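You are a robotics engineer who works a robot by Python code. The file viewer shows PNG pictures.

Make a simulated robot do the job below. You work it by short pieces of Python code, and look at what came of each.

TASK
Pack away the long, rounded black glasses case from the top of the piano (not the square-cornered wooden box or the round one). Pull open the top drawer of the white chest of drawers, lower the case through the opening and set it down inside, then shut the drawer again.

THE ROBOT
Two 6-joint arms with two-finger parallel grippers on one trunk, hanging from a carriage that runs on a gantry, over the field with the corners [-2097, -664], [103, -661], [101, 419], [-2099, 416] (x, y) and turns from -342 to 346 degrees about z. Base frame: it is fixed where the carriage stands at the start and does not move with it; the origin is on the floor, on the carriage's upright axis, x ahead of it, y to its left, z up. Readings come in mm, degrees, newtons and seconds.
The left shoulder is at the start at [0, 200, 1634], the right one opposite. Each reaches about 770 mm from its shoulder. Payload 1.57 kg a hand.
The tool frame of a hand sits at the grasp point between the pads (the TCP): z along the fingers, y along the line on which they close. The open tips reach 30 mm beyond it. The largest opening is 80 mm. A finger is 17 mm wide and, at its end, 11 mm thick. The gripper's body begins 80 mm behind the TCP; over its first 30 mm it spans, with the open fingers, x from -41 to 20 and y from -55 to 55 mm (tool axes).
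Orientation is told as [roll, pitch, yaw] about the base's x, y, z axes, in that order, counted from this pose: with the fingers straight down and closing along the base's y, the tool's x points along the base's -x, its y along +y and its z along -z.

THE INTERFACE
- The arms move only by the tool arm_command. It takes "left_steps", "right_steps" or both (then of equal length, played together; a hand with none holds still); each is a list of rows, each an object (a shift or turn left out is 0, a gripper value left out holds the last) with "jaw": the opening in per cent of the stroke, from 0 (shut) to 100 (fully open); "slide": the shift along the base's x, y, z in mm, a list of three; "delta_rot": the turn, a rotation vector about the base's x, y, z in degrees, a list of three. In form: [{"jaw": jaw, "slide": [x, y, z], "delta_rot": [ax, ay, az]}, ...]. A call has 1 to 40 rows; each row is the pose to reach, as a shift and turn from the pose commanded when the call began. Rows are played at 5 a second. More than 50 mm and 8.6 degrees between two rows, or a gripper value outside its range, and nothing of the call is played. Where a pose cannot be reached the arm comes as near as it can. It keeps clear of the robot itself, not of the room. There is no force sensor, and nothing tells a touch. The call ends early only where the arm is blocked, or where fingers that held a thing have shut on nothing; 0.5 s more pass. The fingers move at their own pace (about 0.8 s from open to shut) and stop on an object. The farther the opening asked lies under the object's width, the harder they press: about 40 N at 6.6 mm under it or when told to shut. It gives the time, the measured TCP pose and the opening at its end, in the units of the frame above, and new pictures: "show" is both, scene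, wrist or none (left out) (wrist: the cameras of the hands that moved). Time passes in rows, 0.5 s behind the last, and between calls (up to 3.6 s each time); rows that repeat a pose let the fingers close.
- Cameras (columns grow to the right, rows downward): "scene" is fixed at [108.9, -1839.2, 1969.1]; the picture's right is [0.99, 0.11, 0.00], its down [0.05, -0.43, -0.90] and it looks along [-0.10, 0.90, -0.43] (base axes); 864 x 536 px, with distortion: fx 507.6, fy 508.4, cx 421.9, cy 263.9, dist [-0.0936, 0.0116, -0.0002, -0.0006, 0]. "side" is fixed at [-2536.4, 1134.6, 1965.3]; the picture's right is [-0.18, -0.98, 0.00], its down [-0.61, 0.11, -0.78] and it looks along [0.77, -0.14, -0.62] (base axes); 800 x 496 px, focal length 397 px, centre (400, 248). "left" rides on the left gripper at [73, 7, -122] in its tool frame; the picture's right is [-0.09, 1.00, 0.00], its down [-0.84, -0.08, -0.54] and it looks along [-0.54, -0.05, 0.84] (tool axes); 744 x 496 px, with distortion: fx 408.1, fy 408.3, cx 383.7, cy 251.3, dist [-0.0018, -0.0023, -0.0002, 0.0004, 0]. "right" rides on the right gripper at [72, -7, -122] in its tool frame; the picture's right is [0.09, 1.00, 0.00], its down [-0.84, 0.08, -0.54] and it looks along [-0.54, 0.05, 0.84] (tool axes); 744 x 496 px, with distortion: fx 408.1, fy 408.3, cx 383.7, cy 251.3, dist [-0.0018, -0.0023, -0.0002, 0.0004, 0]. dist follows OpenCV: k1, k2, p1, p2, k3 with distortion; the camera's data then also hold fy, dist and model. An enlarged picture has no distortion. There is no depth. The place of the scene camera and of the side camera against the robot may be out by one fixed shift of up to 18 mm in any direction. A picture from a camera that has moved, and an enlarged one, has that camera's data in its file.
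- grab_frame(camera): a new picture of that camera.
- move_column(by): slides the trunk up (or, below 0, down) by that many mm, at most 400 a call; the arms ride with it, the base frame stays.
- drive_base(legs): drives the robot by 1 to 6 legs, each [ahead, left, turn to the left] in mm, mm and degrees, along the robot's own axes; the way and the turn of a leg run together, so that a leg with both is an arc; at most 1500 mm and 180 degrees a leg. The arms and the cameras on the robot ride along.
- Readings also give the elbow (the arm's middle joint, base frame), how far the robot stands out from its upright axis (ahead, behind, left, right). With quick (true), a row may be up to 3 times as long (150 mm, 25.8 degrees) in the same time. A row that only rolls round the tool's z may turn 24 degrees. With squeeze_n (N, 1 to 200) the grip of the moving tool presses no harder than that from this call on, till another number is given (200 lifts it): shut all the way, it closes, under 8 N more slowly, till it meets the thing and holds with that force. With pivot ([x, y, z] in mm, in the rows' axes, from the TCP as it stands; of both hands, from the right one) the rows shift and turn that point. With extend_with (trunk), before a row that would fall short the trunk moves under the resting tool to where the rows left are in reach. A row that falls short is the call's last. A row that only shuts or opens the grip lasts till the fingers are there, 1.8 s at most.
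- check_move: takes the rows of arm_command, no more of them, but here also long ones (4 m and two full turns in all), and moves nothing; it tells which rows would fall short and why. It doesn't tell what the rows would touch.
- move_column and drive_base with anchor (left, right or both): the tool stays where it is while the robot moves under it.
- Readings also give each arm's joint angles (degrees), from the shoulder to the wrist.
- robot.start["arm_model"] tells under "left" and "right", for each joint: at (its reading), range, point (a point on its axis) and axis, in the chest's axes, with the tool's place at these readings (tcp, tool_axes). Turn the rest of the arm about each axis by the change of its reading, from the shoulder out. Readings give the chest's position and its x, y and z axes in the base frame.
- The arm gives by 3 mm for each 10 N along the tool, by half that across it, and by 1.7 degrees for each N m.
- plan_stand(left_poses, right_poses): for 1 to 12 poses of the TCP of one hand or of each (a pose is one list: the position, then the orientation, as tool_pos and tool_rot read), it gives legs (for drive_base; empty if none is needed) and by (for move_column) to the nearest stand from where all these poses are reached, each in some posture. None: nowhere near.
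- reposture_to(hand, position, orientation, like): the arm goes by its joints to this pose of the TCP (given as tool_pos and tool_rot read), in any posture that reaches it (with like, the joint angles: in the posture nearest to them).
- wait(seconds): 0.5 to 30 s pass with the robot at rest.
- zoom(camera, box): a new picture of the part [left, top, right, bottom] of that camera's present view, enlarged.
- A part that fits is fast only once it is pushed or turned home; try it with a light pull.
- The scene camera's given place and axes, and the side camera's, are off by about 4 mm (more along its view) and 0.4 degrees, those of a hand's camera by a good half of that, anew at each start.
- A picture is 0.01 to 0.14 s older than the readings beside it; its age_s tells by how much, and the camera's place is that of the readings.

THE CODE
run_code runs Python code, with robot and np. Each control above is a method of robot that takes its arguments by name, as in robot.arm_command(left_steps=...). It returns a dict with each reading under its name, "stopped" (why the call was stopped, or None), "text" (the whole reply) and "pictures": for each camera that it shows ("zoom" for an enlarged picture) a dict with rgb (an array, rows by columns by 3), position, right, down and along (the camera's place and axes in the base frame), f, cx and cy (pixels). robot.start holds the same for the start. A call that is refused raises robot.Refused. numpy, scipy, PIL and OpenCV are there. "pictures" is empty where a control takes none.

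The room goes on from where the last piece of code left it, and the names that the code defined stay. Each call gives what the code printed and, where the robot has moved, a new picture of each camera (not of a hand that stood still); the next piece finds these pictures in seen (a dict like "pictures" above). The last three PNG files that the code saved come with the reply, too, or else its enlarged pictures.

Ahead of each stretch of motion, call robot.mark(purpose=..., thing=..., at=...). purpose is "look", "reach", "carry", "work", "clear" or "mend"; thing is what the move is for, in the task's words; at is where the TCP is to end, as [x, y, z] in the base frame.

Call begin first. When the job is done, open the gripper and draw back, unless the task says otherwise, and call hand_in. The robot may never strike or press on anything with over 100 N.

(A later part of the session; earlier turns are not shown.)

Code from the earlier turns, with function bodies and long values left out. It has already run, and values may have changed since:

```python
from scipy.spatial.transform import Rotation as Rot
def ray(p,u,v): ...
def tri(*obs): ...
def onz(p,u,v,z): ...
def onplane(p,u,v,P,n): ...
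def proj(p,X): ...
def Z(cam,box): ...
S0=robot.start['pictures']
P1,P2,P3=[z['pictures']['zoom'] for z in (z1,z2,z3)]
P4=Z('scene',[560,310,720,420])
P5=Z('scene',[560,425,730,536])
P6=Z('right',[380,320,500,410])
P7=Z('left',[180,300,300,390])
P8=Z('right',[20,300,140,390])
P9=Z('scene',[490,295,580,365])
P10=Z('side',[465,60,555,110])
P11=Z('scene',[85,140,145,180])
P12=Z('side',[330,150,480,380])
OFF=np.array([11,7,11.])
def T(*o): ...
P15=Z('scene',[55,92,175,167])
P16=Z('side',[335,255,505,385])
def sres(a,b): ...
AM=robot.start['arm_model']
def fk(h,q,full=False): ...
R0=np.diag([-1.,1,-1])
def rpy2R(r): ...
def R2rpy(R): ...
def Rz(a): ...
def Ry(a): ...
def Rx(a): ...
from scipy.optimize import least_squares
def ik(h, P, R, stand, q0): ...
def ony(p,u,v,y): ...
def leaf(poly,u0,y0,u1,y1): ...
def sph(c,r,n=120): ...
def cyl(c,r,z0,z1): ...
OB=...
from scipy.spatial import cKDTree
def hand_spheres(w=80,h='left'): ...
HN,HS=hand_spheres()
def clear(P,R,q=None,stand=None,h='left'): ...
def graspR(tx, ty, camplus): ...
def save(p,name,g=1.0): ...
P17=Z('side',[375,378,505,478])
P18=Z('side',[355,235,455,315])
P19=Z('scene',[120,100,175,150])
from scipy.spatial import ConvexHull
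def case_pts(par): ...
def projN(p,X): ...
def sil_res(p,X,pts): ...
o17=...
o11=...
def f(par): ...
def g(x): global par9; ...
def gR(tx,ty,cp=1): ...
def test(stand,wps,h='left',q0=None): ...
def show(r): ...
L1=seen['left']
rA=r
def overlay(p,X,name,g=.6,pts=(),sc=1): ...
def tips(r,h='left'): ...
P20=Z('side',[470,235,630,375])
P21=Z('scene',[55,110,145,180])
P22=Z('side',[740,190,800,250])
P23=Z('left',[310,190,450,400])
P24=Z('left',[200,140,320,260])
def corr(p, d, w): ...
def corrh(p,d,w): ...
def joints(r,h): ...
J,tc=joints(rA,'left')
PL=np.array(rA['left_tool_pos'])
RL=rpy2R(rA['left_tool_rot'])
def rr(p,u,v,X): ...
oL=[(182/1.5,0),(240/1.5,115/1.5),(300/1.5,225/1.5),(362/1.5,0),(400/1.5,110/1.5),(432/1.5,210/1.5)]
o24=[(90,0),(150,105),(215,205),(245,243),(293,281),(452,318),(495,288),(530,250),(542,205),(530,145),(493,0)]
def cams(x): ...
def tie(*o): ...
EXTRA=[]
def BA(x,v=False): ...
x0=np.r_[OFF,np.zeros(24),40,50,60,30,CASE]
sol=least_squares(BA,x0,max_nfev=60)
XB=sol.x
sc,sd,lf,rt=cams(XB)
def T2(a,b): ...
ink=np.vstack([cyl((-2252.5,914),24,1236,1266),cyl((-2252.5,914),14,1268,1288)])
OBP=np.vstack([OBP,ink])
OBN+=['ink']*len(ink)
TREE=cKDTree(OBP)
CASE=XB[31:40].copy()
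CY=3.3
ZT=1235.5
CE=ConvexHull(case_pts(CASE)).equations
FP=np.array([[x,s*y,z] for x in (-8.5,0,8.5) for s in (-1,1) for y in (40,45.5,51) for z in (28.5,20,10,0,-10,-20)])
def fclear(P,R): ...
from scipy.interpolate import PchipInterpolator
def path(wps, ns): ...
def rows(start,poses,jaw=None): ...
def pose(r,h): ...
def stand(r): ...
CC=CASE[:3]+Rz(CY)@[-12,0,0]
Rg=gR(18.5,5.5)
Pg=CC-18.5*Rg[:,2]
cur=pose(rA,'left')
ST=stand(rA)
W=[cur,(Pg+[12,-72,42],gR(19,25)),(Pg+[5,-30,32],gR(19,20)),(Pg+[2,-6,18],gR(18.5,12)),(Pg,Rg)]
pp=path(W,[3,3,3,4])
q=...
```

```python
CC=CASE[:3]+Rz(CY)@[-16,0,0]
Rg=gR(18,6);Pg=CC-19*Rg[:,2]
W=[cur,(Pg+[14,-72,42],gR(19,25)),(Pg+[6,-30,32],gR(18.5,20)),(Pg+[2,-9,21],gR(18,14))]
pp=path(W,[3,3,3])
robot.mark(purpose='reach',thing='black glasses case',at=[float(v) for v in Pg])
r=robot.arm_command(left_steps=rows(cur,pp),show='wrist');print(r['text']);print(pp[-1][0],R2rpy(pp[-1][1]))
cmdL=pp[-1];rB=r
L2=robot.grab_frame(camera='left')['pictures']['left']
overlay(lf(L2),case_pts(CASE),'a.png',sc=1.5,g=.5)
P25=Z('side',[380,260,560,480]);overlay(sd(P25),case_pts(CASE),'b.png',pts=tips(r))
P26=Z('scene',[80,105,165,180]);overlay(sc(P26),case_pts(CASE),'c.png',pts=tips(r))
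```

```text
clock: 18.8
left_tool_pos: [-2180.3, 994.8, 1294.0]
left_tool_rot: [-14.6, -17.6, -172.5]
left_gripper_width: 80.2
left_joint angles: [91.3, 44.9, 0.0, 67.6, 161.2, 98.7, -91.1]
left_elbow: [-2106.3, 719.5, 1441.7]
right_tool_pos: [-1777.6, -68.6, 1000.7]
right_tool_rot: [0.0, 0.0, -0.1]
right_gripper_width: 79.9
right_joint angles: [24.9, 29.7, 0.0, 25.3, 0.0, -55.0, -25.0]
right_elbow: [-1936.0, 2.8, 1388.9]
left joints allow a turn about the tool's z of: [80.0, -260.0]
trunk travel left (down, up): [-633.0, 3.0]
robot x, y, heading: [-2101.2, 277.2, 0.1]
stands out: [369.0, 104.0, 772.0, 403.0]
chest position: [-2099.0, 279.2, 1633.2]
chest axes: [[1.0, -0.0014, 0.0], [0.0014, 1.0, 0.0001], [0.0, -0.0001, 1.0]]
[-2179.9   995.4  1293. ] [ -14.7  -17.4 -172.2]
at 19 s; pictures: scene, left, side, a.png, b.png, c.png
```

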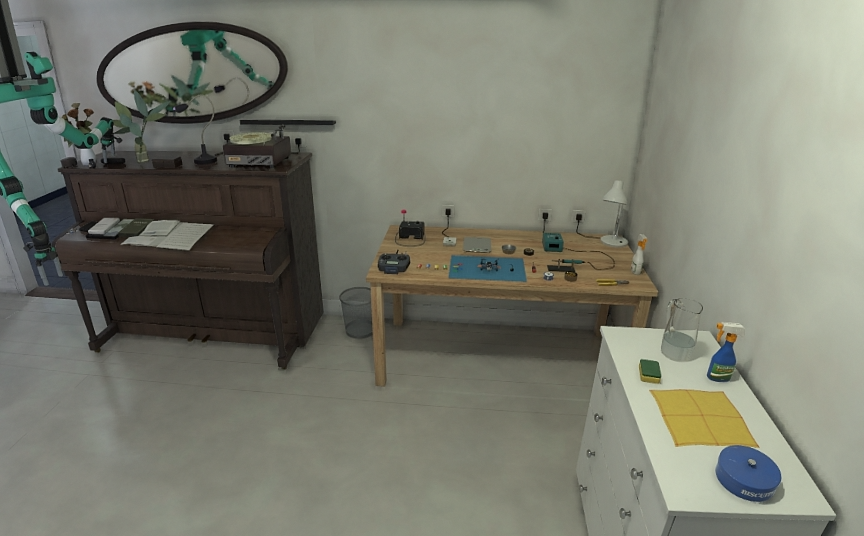

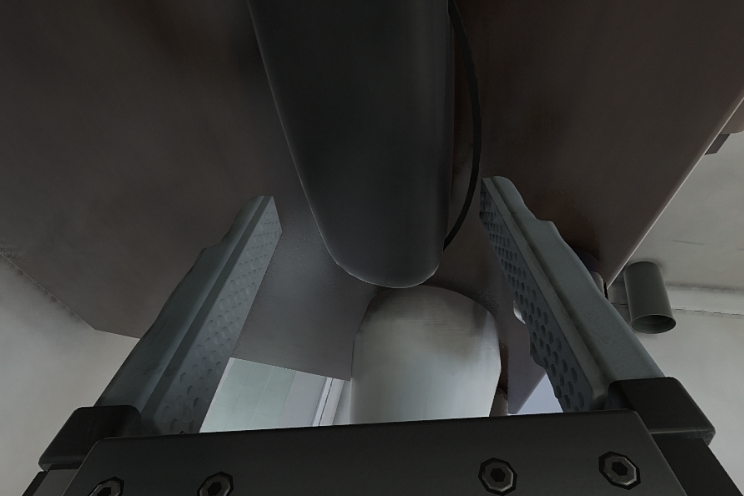

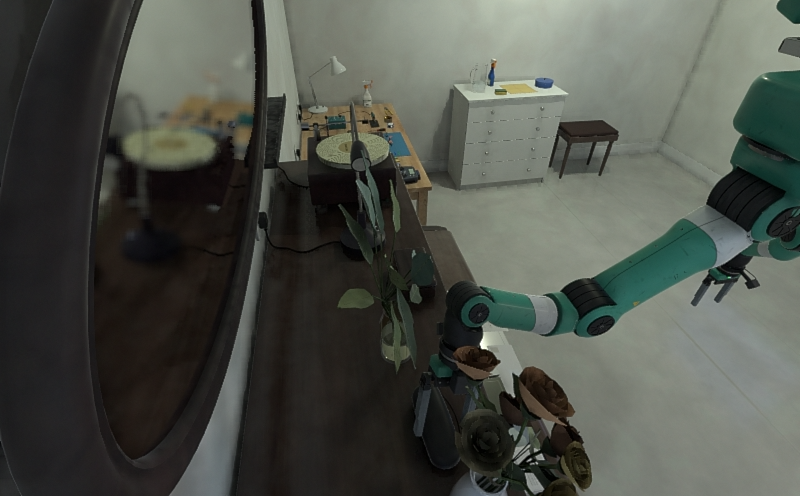

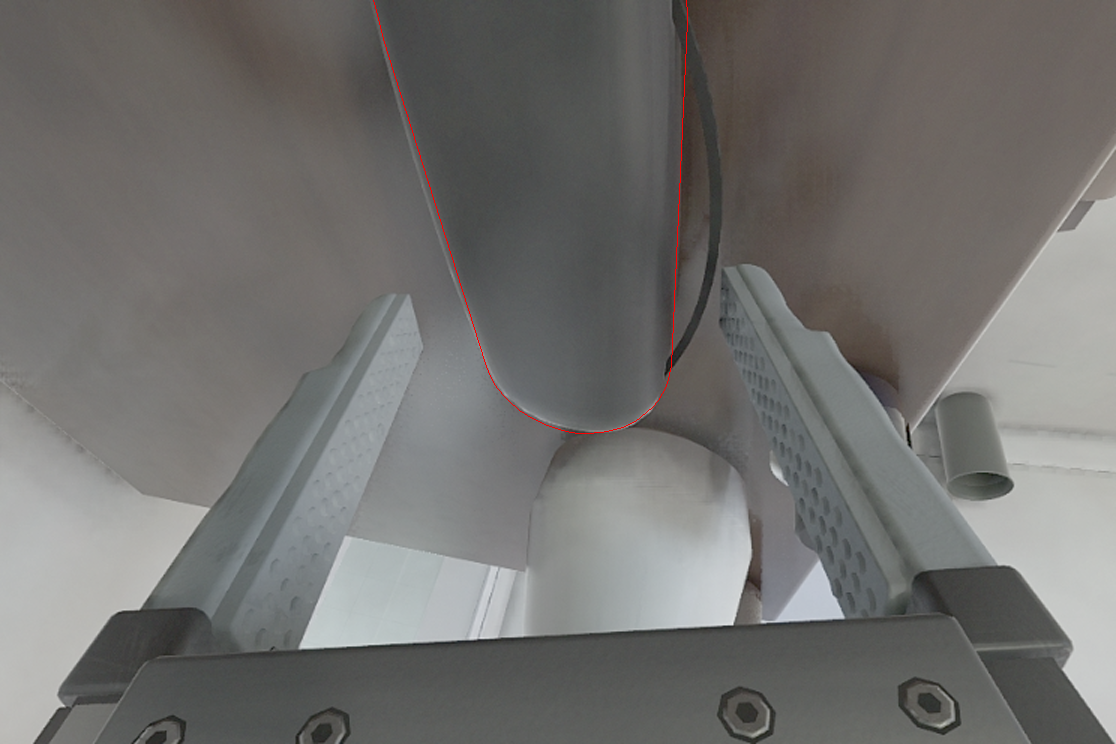

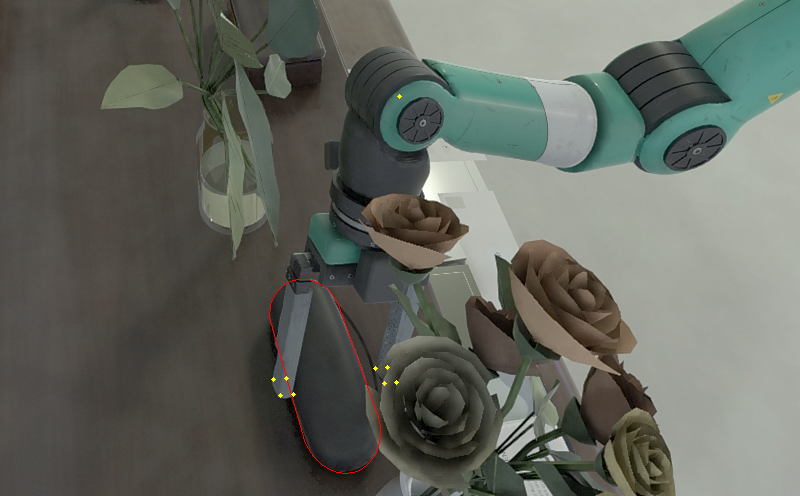

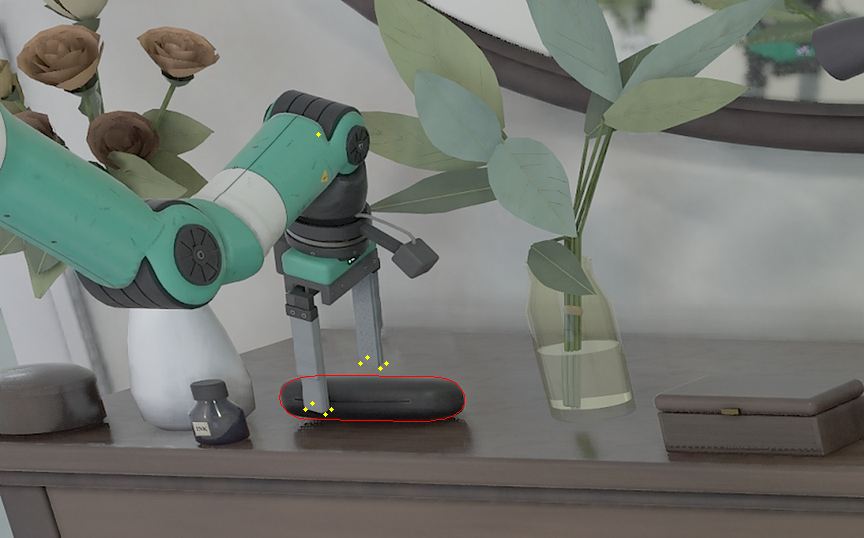

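```python
def loc(X): return Rz(CY).T@(X-CASE[:3])
for z in (1236,1248,1254,1260):
    print(z,[loc(onz(lf(L2),u/1.5,v/1.5,z))[:2] for u,v in ((688,10),(708,80),(720,160),(721,220),(712,290),(690,345))])
    print('    ',[loc(onz(sd(P17),u,v,z))[:2] for u,v in ((420,88),(455,130),(480,180),(494,225),(500,270))])
```

```text
1236 [array([ 45.5, -29.3]), array([ 30.7, -34.6]), array([ 10.6, -39.1]), array([ -7.6, -41. ]), array([-33.8, -40.7]), array([-59.9, -35.4])]
     [array([ 60.1, -38.7]), array([ 39.1, -46.5]), array([ 16.6, -49. ]), array([ -2., -48.]), array([-19.3, -44.1])]
1248 [array([ 50. , -30.3]), array([ 36.4, -35.1]), array([ 18. , -39.3]), array([  1.3, -41. ]), array([-22.6, -40.8]), array([-46.6, -35.9])]
     [array([ 53.4, -35.6]), array([ 32.8, -43.2]), array([ 10.7, -45.7]), array([ -7.7, -44.7]), array([-24.6, -40.9])]
1254 [array([ 52.2, -30.8]), array([ 39.3, -35.4]), array([ 21.7, -39.4]), array([  5.8, -41. ]), array([-17.1, -40.8]), array([-39.9, -36.1])]
     [array([ 50.1, -34. ]), array([ 29.6, -41.6]), array([  7.7, -44.1]), array([-10.5, -43.1]), array([-27.3, -39.3])]
1260 [array([ 54.4, -31.3]), array([ 42.1, -35.7]), array([ 25.4, -39.4]), array([ 10.2, -41. ]), array([-11.5, -40.8]), array([-33.3, -36.4])]
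     [array([ 46.7, -32.5]), array([ 26.4, -40. ]), array([  4.7, -42.5]), array([-13.3, -41.5]), array([-30. , -37.7])]
at 19 s; pictures: none, as the robot has not moved
```

```python
Pd=Pg+[0,-3.5,-0.3]
pp=path([cmdL,(Pg+[1,-5.5,11],gR(18,10)),(Pd,Rg)],[2,2])
for P,R in pp: print(*clear(P,R),*fclear(P,R))
pp+= [(Pd,Rg),(Pg+[0,-2,-.3],Rg),(Pg+[0,-.5,-.3],Rg),(Pg+[0,0,-.3],Rg),(Pg+[0,0,-.3],Rg)]
robot.mark(purpose='reach',thing='black glasses case',at=[float(v) for v in Pg])
r=robot.arm_command(left_steps=rows(cmdL,pp,[100]*5+[0]*4),squeeze_n=32);print(r['text']);print(pp[-1][0],R2rpy(pp[-1][1]))
cmdL=pp[-1];rC=r
P25=Z('side',[380,260,560,480]);overlay(sd(P25),case_pts(CASE),'b.png',pts=tips(r))
P26=Z('scene',[80,105,165,180]);overlay(sc(P26),case_pts(CASE),'c.png',pts=tips(r))
```

```text
20.9 body B 9.4 11.4 12.9
21.5 body B 7.3 11.8 9.3
17.4 wrist D 6.5 12.3 5.4
14.7 wrist D 5.9 12.9 1.3
clock: 20.9
left_tool_pos: [-2183.2, 1004.3, 1271.4]
left_tool_rot: [-6.1, -17.7, -175.0]
left_gripper_width: 60.0
left_joint angles: [91.8, 55.8, 0.0, 41.0, 162.0, 91.4, -89.0]
left_elbow: [-2103.8, 747.8, 1488.8]
right_tool_pos: [-1777.6, -68.8, 1000.7]
right_tool_rot: [0.0, 0.0, -0.1]
right_gripper_width: 79.9
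right_joint angles: [24.9, 29.7, 0.0, 25.3, 0.0, -55.0, -24.9]
right_elbow: [-1936.0, 2.8, 1388.9]
left joints allow a turn about the tool's z of: [80.0, -260.0]
trunk travel left (down, up): [-633.0, 3.0]
robot x, y, heading: [-2101.2, 277.2, 0.1]
stands out: [369.0, 105.0, 769.0, 403.0]
chest position: [-2099.0, 279.2, 1633.2]
chest axes: [[1.0, -0.0014, 0.0], [0.0014, 1.0, -0.0001], [0.0, 0.0001, 1.0]]
[-2181.9  1004.4  1271.7] [  -6.3  -17.9 -174.8]
at 21 s; pictures: scene, left, side, b.png, c.png
```

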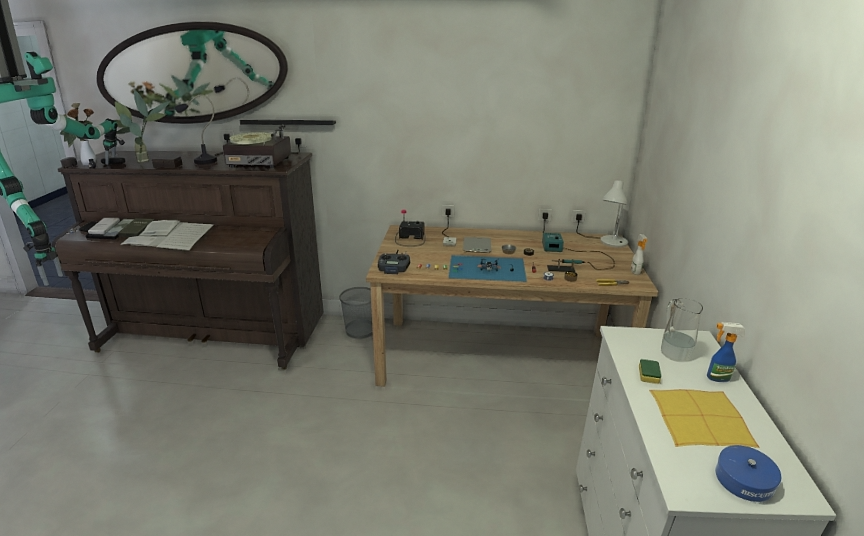

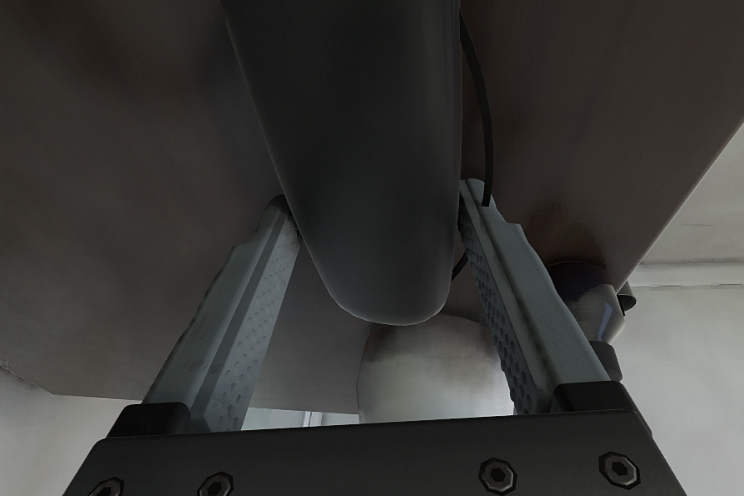

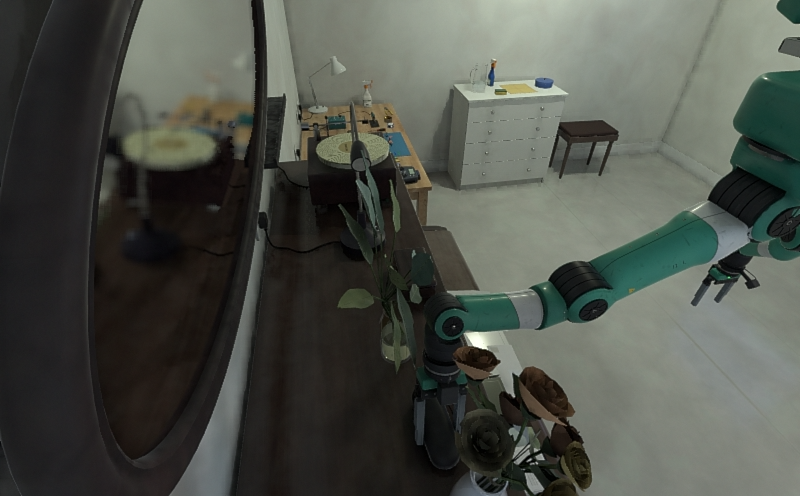

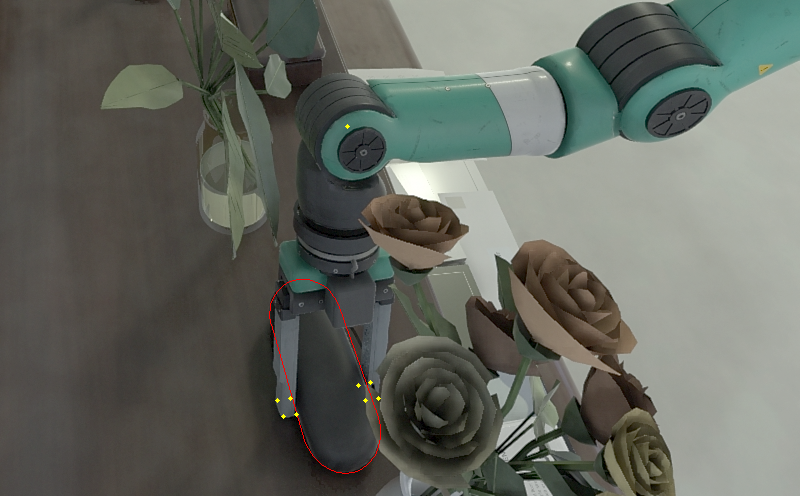

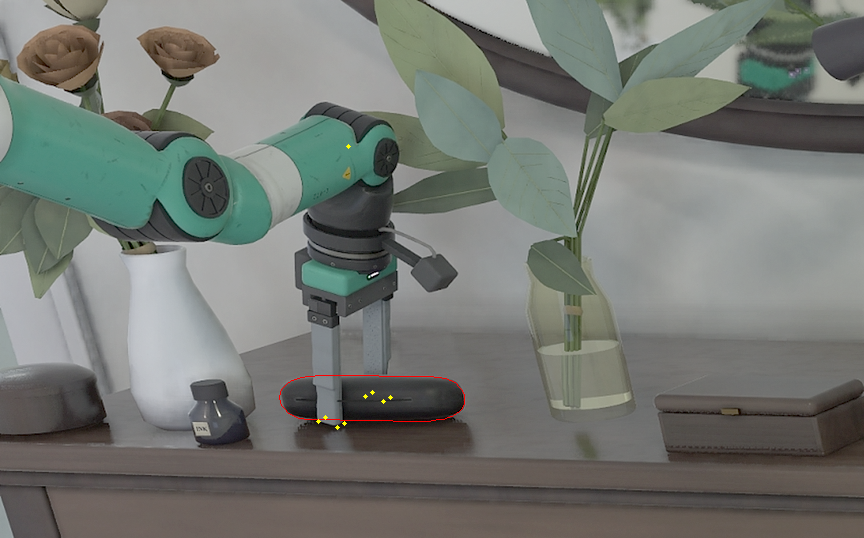

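```python
L3=seen['left']
PgM,RgM=pose(rC,'left')
CT=(case_pts(CASE)-PgM)@RgM   # case in the tool frame
def cclear(P,R):
    X=CT@R.T+P;d,i=TREE.query(X);k=d.argmin();return round(d[k],1),OBN[i[k]],round(X[:,2].min()-ZT,1)
W=[cmdL,(Pg+[1,-8,20],gR(18,11)),(Pg+[18,-45,42],gR(18,17)),(Pg+[42,-90,54],gR(18,22)),(Pg+[50,-125,58],gR(18,27))]
pp=path(W,[3,2,2,2]);q=rC['left_joint angles']
for P,R in pp:
    q,e,m=ik('left',P,R,ST,q);print(P,q,round(e,1),round(m,1),*clear(P,R,q,ST),*cclear(P,R))
print(robot.check_move(left_steps=rows(cmdL,pp))['text'])
```

```text
[-2181.8  1003.4  1276.9] [ 91.3  54.    0.   45.7 161.7  93.  -89. ] 0.0 2.3 13.9 wrist D 38.1 vase 6.3
[-2181.4  1000.7  1283.9] [ 91.2  51.2   0.   53.2 161.6  95.8 -89.9] 0.0 2.4 17.8 wrist D 37.8 vase 13.0
[-2180.9   996.4  1292. ] [ 91.1  48.2   0.   61.  161.4  98.4 -90.7] 0.0 2.6 18.0 body B 35.6 ink 20.9
[-2174.7   981.8  1303.2] [ 90.3  43.    0.   73.8 160.8 103.2 -91.6] 0.0 3.2 29.3 body B 29.1 ink 31.6
[-2163.9   959.4  1314. ] [ 88.8  37.3   0.   87.4 159.7 108.  -92.1] 0.0 4.3 50.7 finger ink 24.9 ink 41.9
[-2150.9   936.8  1321.2] [ 86.8  32.4   0.   98.1 158.4 111.6 -91.8] 0.0 3.4 65.1 finger ink 25.4 ink 48.8
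[-2139.9   914.4  1326. ] [ 84.7  28.    0.  107.1 156.9 114.1 -91.4] 0.0 0.9 75.7 body r3 32.5 ink 53.5
[-2134.4   895.8  1328.7] [ 83.2  23.9   0.  114.4 155.7 115.  -91. ] 0.3 0.0 84.8 body r3 40.1 ink 56.0
[-2131.9   879.4  1330. ] [ 82.1  20.1   0.  120.5 154.8 115.  -90.6] 0.1 0.0 95.0 body r3 47.5 ink 57.0
every row is in reach
at 21 s; pictures: scene, side
```

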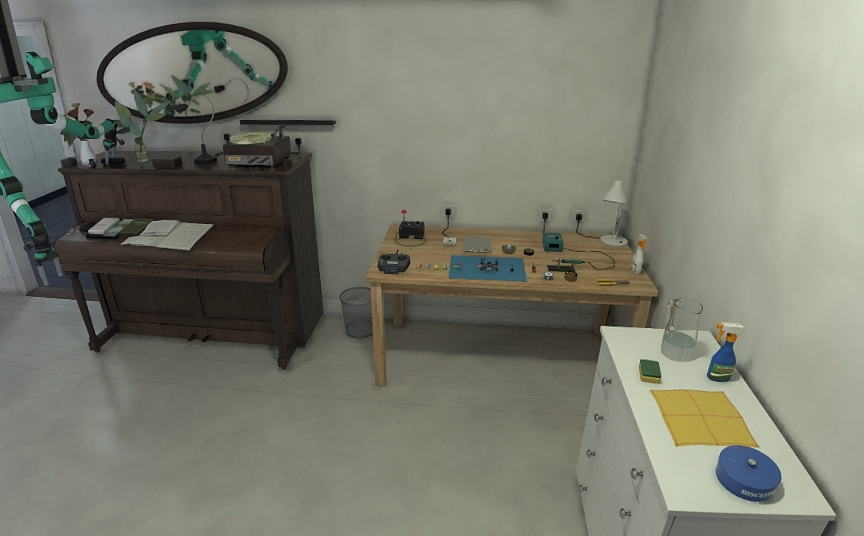

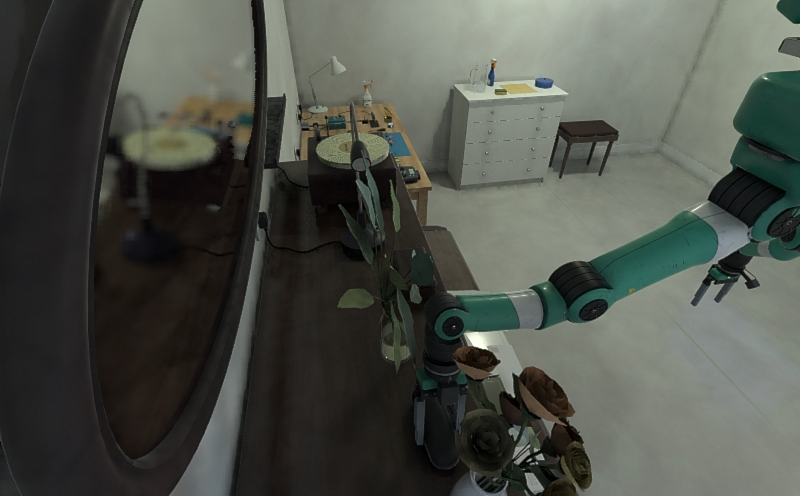

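```python
W=[cmdL,(Pg+[1,-8,20],gR(18,11)),(Pg+[20,-45,38],gR(18,17)),(Pg+[42,-90,47],gR(18,22)),(Pg+[47,-112,49],gR(18,25))]
pp=path(W,[3,2,2,2])
robot.mark(purpose='carry',thing='black glasses case',at=[float(v) for v in pp[-1][0]])
r=robot.arm_command(left_steps=rows(cmdL,pp));print(r['text']);print(pp[-1][0],R2rpy(pp[-1][1]))
cmdL=pp[-1];rD=r
L4=robot.grab_frame(camera='left')['pictures']['left']
P,R=pose(r,'left');overlay(lf(L4),CT@R.T+P,'a.png',g=.5)
```

```text
clock: 23.3
left_tool_pos: [-2134.1, 893.6, 1320.8]
left_tool_rot: [-26.0, -16.4, -169.0]
left_gripper_width: 60.0
left_joint angles: [83.4, 22.2, 0.0, 115.0, 155.8, 113.7, -90.5]
left_elbow: [-2081.4, 626.9, 1365.0]
right_tool_pos: [-1777.7, -68.7, 1000.6]
right_tool_rot: [0.0, 0.0, -0.1]
right_gripper_width: 79.9
right_joint angles: [24.9, 29.7, 0.0, 25.4, 0.0, -55.0, -24.9]
right_elbow: [-1936.0, 2.8, 1388.9]
left joints allow a turn about the tool's z of: [80.0, -260.0]
trunk travel left (down, up): [-633.0, 3.0]
robot x, y, heading: [-2101.2, 277.2, 0.1]
stands out: [369.0, 94.0, 663.0, 403.0]
chest position: [-2099.0, 279.2, 1633.2]
chest axes: [[1.0, -0.0014, 0.0], [0.0014, 1.0, 0.0], [0.0, 0.0, 1.0]]
[-2134.9   892.4  1321. ] [ -26.1  -16.3 -168.9]
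at 23 s; pictures: scene, left, side, a.png
```

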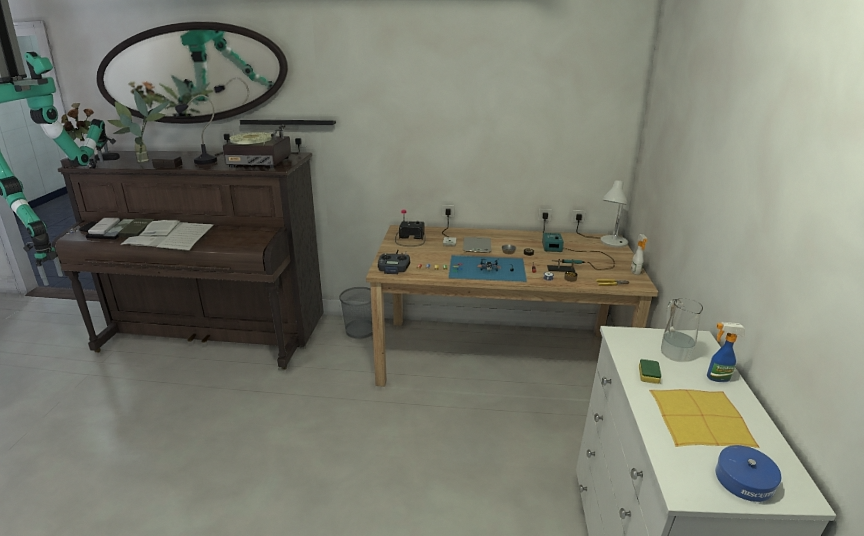

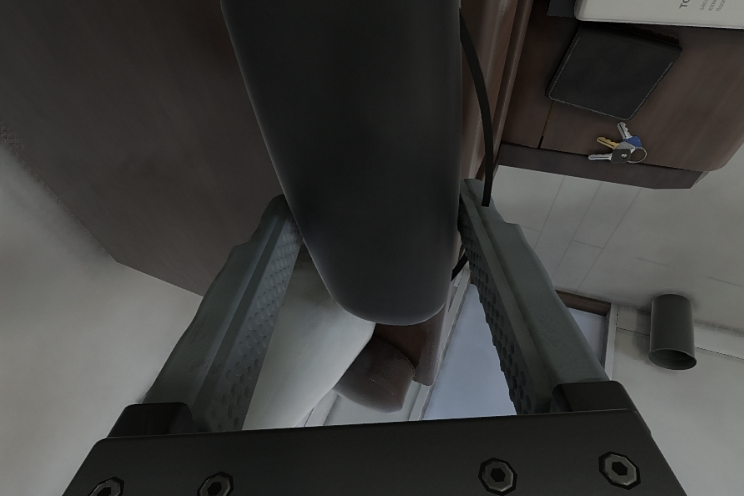

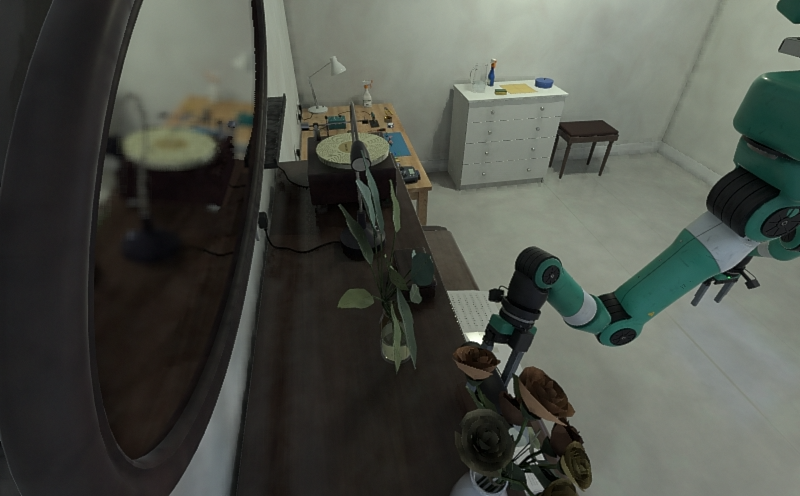

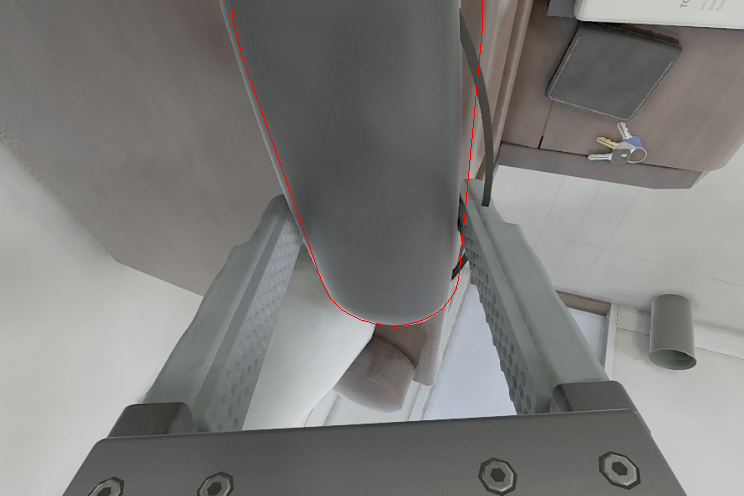

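```python
KL=tri((sc(P4),248,336),(sd(P3),315,180),(rt(P6),387,272));KR=tri((sc(P5),366,226),(sd(P3),504,167),(rt(P8),315,246))
print(KL,KR)
print('base',tri((rt(P6),370,340),(lf(P7),361,305),(sc(P4),279,338)),tri((rt(P8),350,318),(sc(P5),402,229)))
print('top',tri((sc(P4),228,76),(sd(P3),223,136)),tri((sc(P5),533,403),(sd(P3),604,111)),tri((sc(P4),764,106),(sd(P3),166,74)))
X=np.array([1.,0,0])
print('knob dia',np.linalg.norm(onplane(rt(P6),311,265,KL[0],X)-onplane(rt(P6),463,282,KL[0],X)))
print('knob R profile',[onplane(sc(P5),u,v,KR[0],np.array([0,1.,0])) for u,v in ((351,226),(366,200),(368,252),(382,227),(402,229))])
print('drawer bottom',[onplane(sd(P3),u,v,[660,0,0],X) for u,v in ((218,221),(574,196),(223,145),(592,121))],onplane(rt(P6),380,76,[660,0,0],X))
print('top underside',onplane(sc(P5),531,423,[0,-917,0],np.array([0,1.,0])))
for n,(u,v) in (('sponge',(651,380)),('jug',(679,352)),('cloth',(650,390)),('cloth2',(675,446)),('tin',(748,480))): print(n,onz(sc(S0['scene']),u,v,880))
```

```text
(array([ 639.7, -242.4,  773.2]), array([0.9, 1.3, 1.3])) (array([ 640.5, -694.1,  773.4]), array([0.5, 0.8, 0.4]))
base (array([ 661.5, -244.6,  774.4]), array([0.5, 1. , 1. ])) (array([ 664. , -694.3,  772.5]), array([0.6, 0.6]))
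top (array([652.4, -18.8, 880.2]), array([0.6, 0.6])) (array([ 654.4, -916.8,  881.9]), array([0.2, 0.2])) (array([1096.5,  -20.4,  883.3]), array([0.2, 0.2]))
knob dia 34.244187277000535
knob R profile [array([ 630.7, -694.1,  771.5]), array([ 636.1, -694.1,  796.8]), array([ 646.1, -694.1,  748.4]), array([ 651. , -694.1,  773.1]), array([ 664.4, -694.1,  772.9])]
drawer bottom [array([660. , -31.4, 686.8]), array([ 660. , -899.7,  686.9]), array([660. , -24. , 857.4]), array([ 660. , -896.8,  859.3])] [ 660.  -231.8  689.8]
top underside [ 656.5 -917.   865.5]
sponge [ 760.7 -362.6  880. ]
jug [ 919.7 -178.5  880. ]
cloth [ 741.6 -418.9  880. ]
cloth2 [ 744.4 -679.1  880. ]
tin [ 911.9 -799.   880. ]
at 23 s; pictures: none, as the robot has not moved
```

```python
ST2=[95,-510,1233,0]
def pR(tx,ty): return Rz(-90)@graspR(tx,ty,1)
def chk(h,st,wps,q):
    for P,R in wps:
        q,e,m=ik(h,np.array(P,float),R,st,q);print(h,np.array(P),q,round(e,1),round(m,1),'elbow',fk(h,q,True)[2][3]+st[:3])
    return q
chk('left',ST2,[([500,-240,935],pR(18,30)),([550,-240,920],pR(18,22)),([555,-240,850],pR(18,12)),([555,-240,780],pR(18,6)),([555,-240,735],pR(18,6)),([545,-400,740],pR(18,6))],[0,22,0,115,156,113,-90])
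Rk=Ry(-60)@R0;print(Rk[:,2],R2rpy(Rk))
K=np.array([640.3,-694.1,773.2]);Pk=K-13*Rk[:,2]
chk('right',ST2,[(Pk+[-60,0,15],Rk),(Pk,Rk),(Pk-[110,0,0],Rk),(Pk-[220,0,0],Rk)],[0,20,0,60,0,-30,0]);
```

```text
left [ 500 -240  935] [  0.2  18.3   0.  123.6 160.8 110.8 -97.2] 0.0 3.2 elbow [ 221.7 -310.   955.8]
left [ 550 -240  920] [  0.2  29.4   0.  102.6 161.  109.  -96.6] 0.0 3.0 elbow [ 273.  -309.9  985.6]
left [ 555 -240  850] [  0.1  31.7   0.   82.7 161.6 101.7 -94. ] 0.0 2.4 elbow [ 282.5 -309.9  992.8]
left [ 555 -240  780] [  0.1  34.8   0.   60.7 162.   89.5 -90. ] 0.0 2.0 elbow [ 295.4 -309.9 1003.4]
left [ 555 -240  735] [  0.1  36.9   0.   45.7 161.5  77.3 -86. ] 0.0 2.5 elbow [ 303.7 -309.9 1010.9]
left [ 545 -400  740] [-20.4  44.2   0.   32.6 160.7  78.4 -64.5] 0.0 3.3 elbow [ 315.3 -392.3 1039. ]
[ 0.9  0.  -0.5] [  0. -60.   0.]
right [ 569.  -694.1  794.7] [ -3.2   1.9   0.   90.4  -5.1 -32.4   5.9] 0.0 22.6 elbow [ 138.3 -707.2  931.4]
right [ 629.  -694.1  779.7] [ -2.6  14.6   0.   69.8  -5.5 -24.5   6.3] 0.0 30.5 elbow [ 203.7 -704.6  948.3]
right [ 519.  -694.1  779.7] [ -3.9  -7.2   0.   96.6  -6.8 -29.6   7.8] 0.0 25.4 elbow [  90.  -709.9  928.3]
right [ 409.  -694.1  779.7] [ -7.4 -27.5   0.  111.8 -15.2 -25.2  17.5] 0.0 29.8 elbow [ -14.5 -723.8  949. ]
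at 23 s; pictures: none, as the robot has not moved
```

```python
robot.mark(purpose='carry',thing='black glasses case',at=[60,105,921])
r=robot.drive_base(legs=[[760,-560,0],[1430,-228,0]]);print(r['text'])
if r['stopped'] is None and abs(r['left_gripper_width']-60)<2:
    r=robot.move_column(by=-400);print(r['text'])
rE=r
```

```text
clock: 34.9
left_tool_pos: [32.3, 125.1, 1322.5]
left_tool_rot: [-25.9, -16.4, -167.6]
left_gripper_width: 60.0
left_joint angles: [83.4, 22.2, 0.0, 115.0, 155.8, 113.7, -90.5]
left_elbow: [90.8, -143.7, 1365.8]
right_tool_pos: [410.4, -828.4, 999.8]
right_tool_rot: [-0.1, 0.0, 1.2]
right_gripper_width: 79.9
right_joint angles: [24.9, 29.7, 0.0, 25.3, 0.0, -55.0, -24.9]
right_elbow: [249.2, -756.4, 1386.1]
trunk travel left (down, up): [-633.0, 3.0]
robot x, y, heading: [82.3, -486.4, 1.2]
stands out: [369.0, 94.0, 663.0, 403.0]
chest position: [81.5, -486.7, 1633.1]
chest axes: [[0.9998, 0.0204, -0.0001], [-0.0204, 0.9998, -0.0001], [0.0001, 0.0001, 1.0]]
clock: 40.1
left_tool_pos: [32.3, 123.8, 922.6]
left_tool_rot: [-25.9, -16.4, -167.6]
left_gripper_width: 60.0
left_joint angles: [83.4, 22.2, 0.0, 115.1, 155.8, 113.9, -90.5]
left_elbow: [93.1, -145.0, 965.3]
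right_tool_pos: [408.2, -827.6, 600.1]
right_tool_rot: [-0.1, 0.0, 1.2]
right_gripper_width: 79.9
right_joint angles: [24.9, 29.5, 0.0, 25.9, 0.0, -55.4, -24.9]
right_elbow: [247.3, -758.1, 988.8]
trunk travel left (down, up): [-233.0, 403.0]
robot x, y, heading: [82.4, -486.4, 1.2]
stands out: [369.0, 94.0, 662.0, 403.0]
chest position: [83.4, -487.6, 1233.8]
chest axes: [[0.9998, 0.0204, 0.0], [-0.0204, 0.9998, 0.0], [0.0, 0.0, 1.0]]
at 40 s; pictures: scene, right, left, side
```

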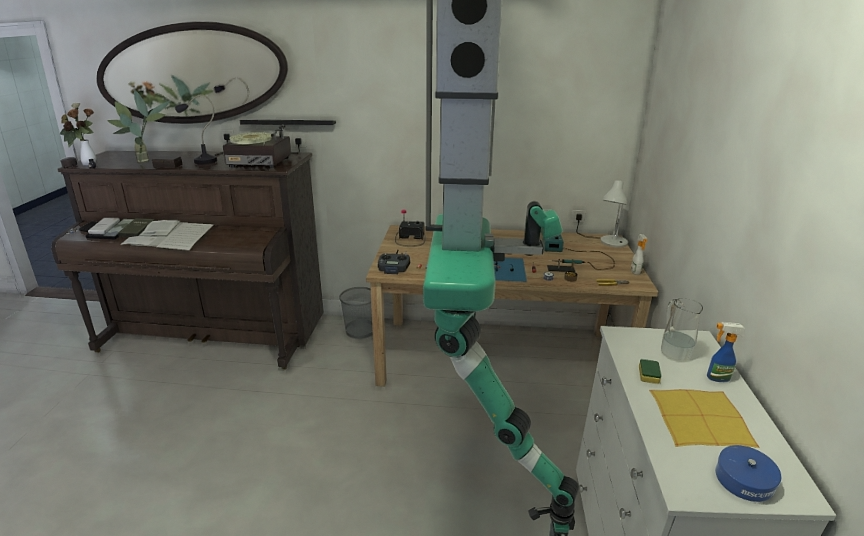

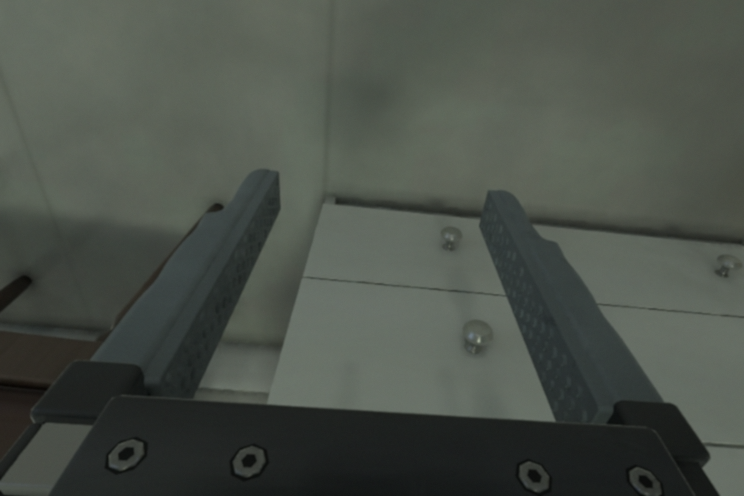

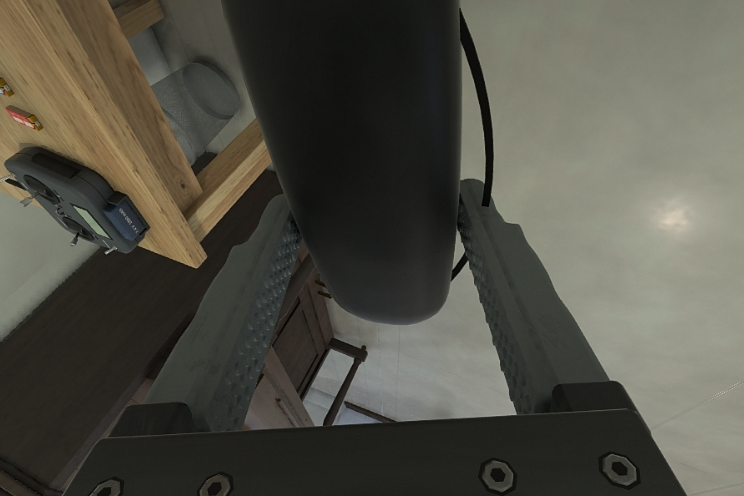

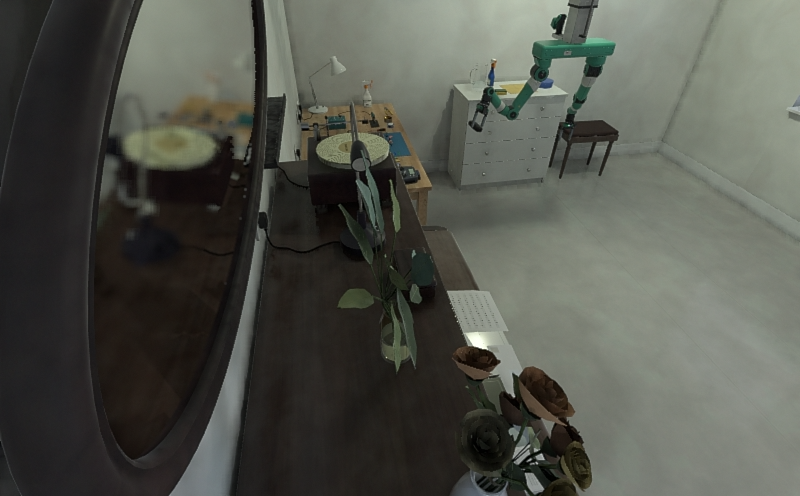

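```python
ST2=stand(rE);ST2[3]=1.17
curL=pose(rE,'left');curR=pose(rE,'right')
hov=(np.array([515,-215,932.]),pR(18.5,26))
qa=ik('left',*curL,ST2,rE['left_joint angles'])[0];qb,e,m=ik('left',*hov,ST2,[0,22,0,115,156,113,-90]);print(qb,e,m)
pre=(Pk+[-50,0,14],Rk)
qc,e,m=ik('right',*curR,ST2,rE['right_joint angles']);print(qc,e)
qd,e,m=ik('right',*pre,ST2,[0,2,0,90,0,-32,0]);print(qd,e,m)
def fkw(h,q,st):
    p,A=fk(h,q);C=Rz(st[3]);return C@p+np.array(st[:3]),C@A
n=17
v=np.minimum(1,np.minimum(np.arange(1,n+1),np.arange(n,0,-1))/4.);s=np.cumsum(v)/v.sum()
pl=[fkw('left',qa+(qb-qa)*t,ST2) for t in s];pr=[fkw('right',qc+(qd-qc)*t,ST2) for t in s]
for a,b in zip(pl,pr): print(a[0],b[0],R2rpy(b[1]))
print(robot.check_move(left_steps=rows(curL,pl),right_steps=rows(curR,pr,70))['text'])
if max(b[0][0] for b in pr)<590:
    robot.mark(purpose='reach',thing='top drawer knob',at=[float(v) for v in Pk])
    r=robot.arm_command(left_steps=rows(curL,pl),right_steps=rows(curR,pr,70));print(r['text'])
    cmdL=pl[-1];cmdR=pr[-1];rF=r
```

```text
[ -0.9  25.    0.  112.4 160.4 110.1 -97.3] 2.295854637947919e-13 3.6192130092104833
[ 24.8  29.5   0.   25.4  -0.1 -55.  -24.7] 1.4063393869494625
[  2.5   5.3   0.   85.8   2.2 -31.1  -2.6] 1.0927565427483033e-13 23.916134856625643
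[ 43.4 125.4 922.8] [ 413.7 -827.2  599.7] [-0.4 -0.8  1.2]
[ 65.9 127.7 923.1] [ 423.4 -825.5  601.4] [-1.2 -2.8  1.2]
[ 99.8 128.9 923.5] [ 437.5 -822.5  604.7] [-2.3 -5.9  1.2]
[145.2 126.2 924.1] [ 455.9 -817.5  610.7] [ -3.5 -10.    1.3]
[190.2 118.5 924.8] [ 473.6 -811.3  618.4] [ -4.6 -14.2   1.5]
[234.2 106.  925.4] [ 490.3 -804.   627.9] [ -5.4 -18.5   1.7]
[276.9  88.6 926.1] [ 505.9 -795.7  639.1] [ -6.1 -22.7   2. ]
[317.6  66.6 926.7] [ 520.4 -786.4  651.9] [ -6.5 -27.1   2.2]
[355.8  40.2 927.4] [ 533.6 -776.2  666.4] [ -6.7 -31.5   2.5]
[391.1   9.7 928.1] [ 545.3 -765.1  682.3] [ -6.7 -35.9   2.6]
[423.1 -24.6 928.8] [ 555.4 -753.3  699.7] [ -6.4 -40.3   2.7]
[451.2 -62.3 929.5] [ 563.9 -740.9  718.4] [ -5.8 -44.7   2.7]
[ 475.2 -103.1  930.2] [ 570.6 -727.9  738.5] [ -4.8 -49.1   2.4]
[ 494.7 -146.4  930.9] [ 575.4 -714.6  759.8] [ -3.4 -53.5   1.8]
[ 506.2 -180.2  931.4] [ 577.8 -704.4  776.4] [ -1.9 -56.8   1.1]
[ 512.4 -203.3  931.8] [ 578.7 -697.5  787.9] [ -0.7 -58.9   0.4]
[ 515. -215.  932.] [ 579.  -694.1  793.7] [  0. -60.  -0.]
every row is in reach
clock: 44.1
left_tool_pos: [516.1, -217.4, 929.6]
left_tool_rot: [-27.5, -16.7, 98.5]
left_gripper_width: 60.0
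left_joint angles: [-1.4, 24.8, 0.0, 111.8, 160.1, 109.3, -96.7]
left_elbow: [236.3, -289.3, 972.7]
right_tool_pos: [580.3, -696.2, 793.8]
right_tool_rot: [0.0, -60.0, 0.1]
right_gripper_width: 56.0
right_joint angles: [2.9, 5.8, 0.0, 85.0, 3.2, -30.8, -3.7]
right_elbow: [150.4, -687.0, 935.5]
left joints allow a turn about the tool's z of: [70.0, -260.0]
right joints allow a turn about the tool's z of: [170.0, -170.0]
trunk travel left (down, up): [-233.0, 403.0]
robot x, y, heading: [82.4, -486.4, 1.2]
stands out: [525.0, 94.0, 280.0, 266.0]
chest position: [83.4, -487.6, 1233.8]
chest axes: [[0.9998, 0.0204, -0.0001], [-0.0204, 0.9998, 0.0], [0.0001, 0.0, 1.0]]
at 44 s; pictures: scene, right, left, side
```

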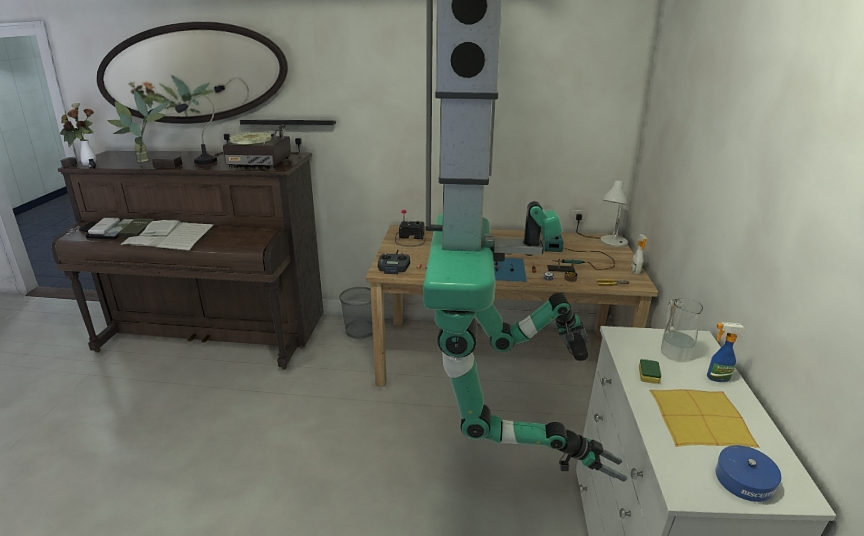

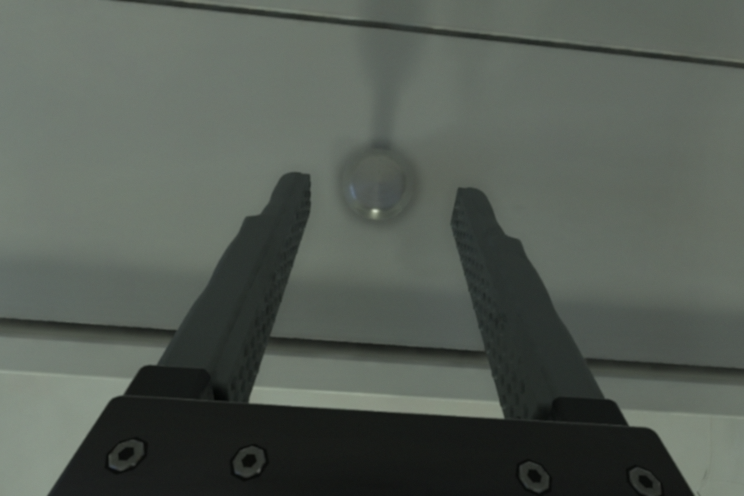

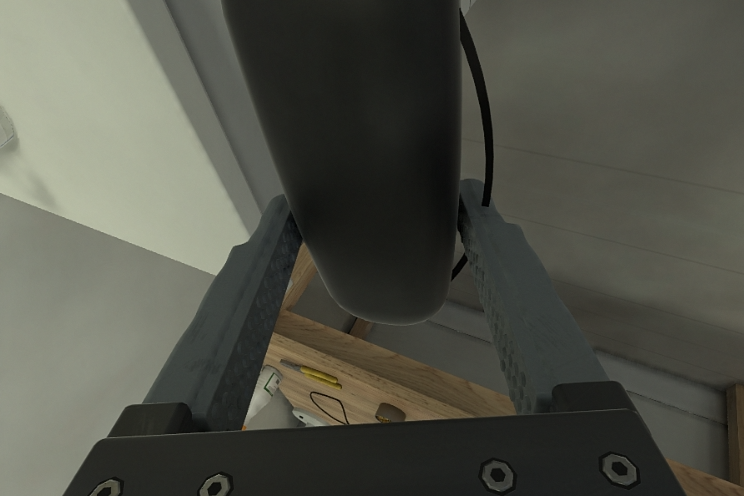

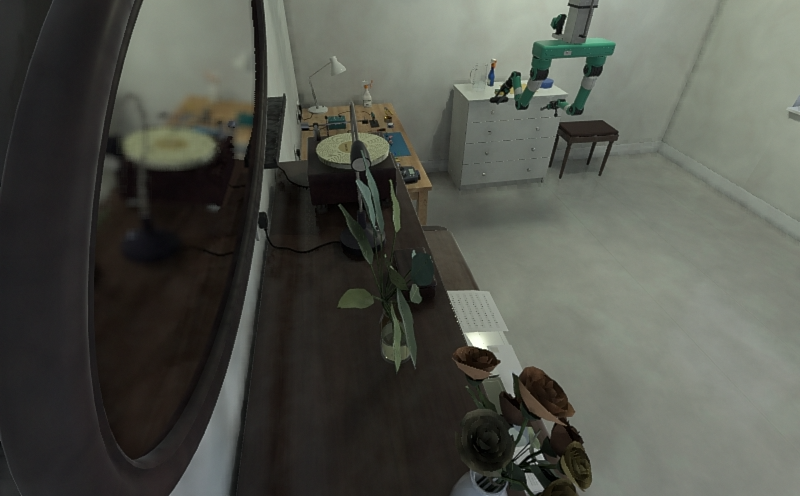

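```python
g=robot.grab_frame(camera='right');R1=g['pictures']['right'];print({k:v for k,v in g.items() if 'tool' in k})
print(tri((rt(R1),377.5,184),(sc(P5),366,226),(rt(P8),315,246)),onplane(rt(R1),377.5,184,K,np.array([1.,0,0])),R1['position'])
print('gap line',[onplane(rt(R1),u,v,[663,0,0],np.array([1.,0,0])) for u,v in ((150,1),(743,65),(0,321),(743,371))])
P27=Z('scene',[590,440,670,500]);overlay(sc(P27),None,'a.png',g=.8,pts=tips(rF,'right')+[K])
```

```text
{}
(array([ 640.6, -695.4,  772.5]), array([1.6, 1.1, 0.8])) [ 640.3 -696.9  772.1] [ 440.3 -702.2  792.5]
gap line [array([ 663. , -819.3,  687. ]), array([ 663. , -500.1,  687.5]), array([ 663. , -887.7,  856.9]), array([ 663. , -478. ,  858.5])]
at 44 s; pictures: a.png
```

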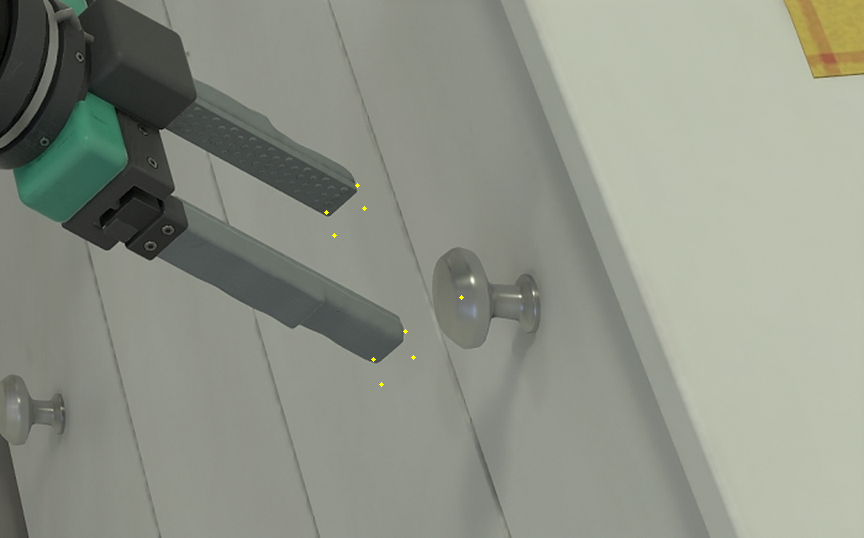

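```python
K=np.array([640.5,-696.8,771.8]);Pk=K-12*Rk[:,2]
cmdR=(np.array([580.0,-695.3,793.8]),Rk)
pr=path([cmdR,(Pk+[-14,0,4],Rk),(Pk,Rk)],[2,2])+[(Pk,Rk)]*2
robot.mark(purpose='reach',thing='top drawer knob',at=[float(v) for v in Pk])
r=robot.arm_command(right_steps=rows(cmdR,pr,[70,70,65,60,0,0]));print(r['text']);cmdR=pr[-1]
def ease(n,k=3):
    v=np.minimum(1,np.minimum(np.arange(1,n+1),np.arange(n,0,-1))/float(k));return np.cumsum(v)/v.sum()
rG=r
if r['stopped'] is None and 28<r['right_gripper_width']<37:
    pr=[(Pk+[-225*t,-.4*t,0],Rk) for t in ease(13,4)]
    robot.mark(purpose='work',thing='top drawer',at=[float(v) for v in pr[-1][0]])
    r=robot.arm_command(right_steps=rows(cmdR,pr));print(r['text']);cmdR=pr[-1];rH=r
```

```text
clock: 46.0
left_tool_pos: [515.9, -217.2, 929.3]
left_tool_rot: [-27.7, -16.7, 98.5]
left_gripper_width: 60.0
left_joint angles: [-1.3, 24.7, 0.0, 111.9, 160.1, 109.2, -96.6]
left_elbow: [236.2, -290.6, 972.9]
right_tool_pos: [628.8, -697.6, 777.3]
right_tool_rot: [-0.2, -59.9, 0.2]
right_gripper_width: 34.1
right_joint angles: [2.9, 16.8, 0.0, 65.9, 4.1, -23.0, -4.8]
right_elbow: [206.2, -687.4, 955.2]
right joints allow a turn about the tool's z of: [170.0, -170.0]
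trunk travel left (down, up): [-233.0, 403.0]
robot x, y, heading: [82.4, -486.4, 1.2]
stands out: [573.0, 94.0, 280.0, 266.0]
chest position: [83.4, -487.6, 1233.8]
chest axes: [[0.9998, 0.0204, 0.0], [-0.0204, 0.9998, 0.0], [0.0, 0.0, 1.0]]
clock: 49.0
left_tool_pos: [516.6, -217.2, 929.5]
left_tool_rot: [-27.7, -16.7, 98.6]
left_gripper_width: 60.0
left_joint angles: [-1.3, 24.7, 0.0, 111.9, 160.1, 109.2, -96.6]
left_elbow: [236.2, -290.6, 972.9]
right_tool_pos: [406.4, -698.1, 779.3]
right_tool_rot: [-0.2, -60.1, 0.3]
right_gripper_width: 34.1
right_joint angles: [6.2, -26.6, 0.0, 110.6, 10.8, -24.6, -12.5]
right_elbow: [-18.3, -678.6, 949.2]
right joints allow a turn about the tool's z of: [180.0, -160.0]
trunk travel left (down, up): [-233.0, 403.0]
robot x, y, heading: [82.4, -486.4, 1.2]
stands out: [490.0, 161.0, 280.0, 269.0]
chest position: [83.1, -487.4, 1233.9]
chest axes: [[0.9998, 0.0204, 0.0005], [-0.0204, 0.9998, 0.0], [-0.0005, 0.0, 1.0]]
at 49 s; pictures: scene, right, side
```

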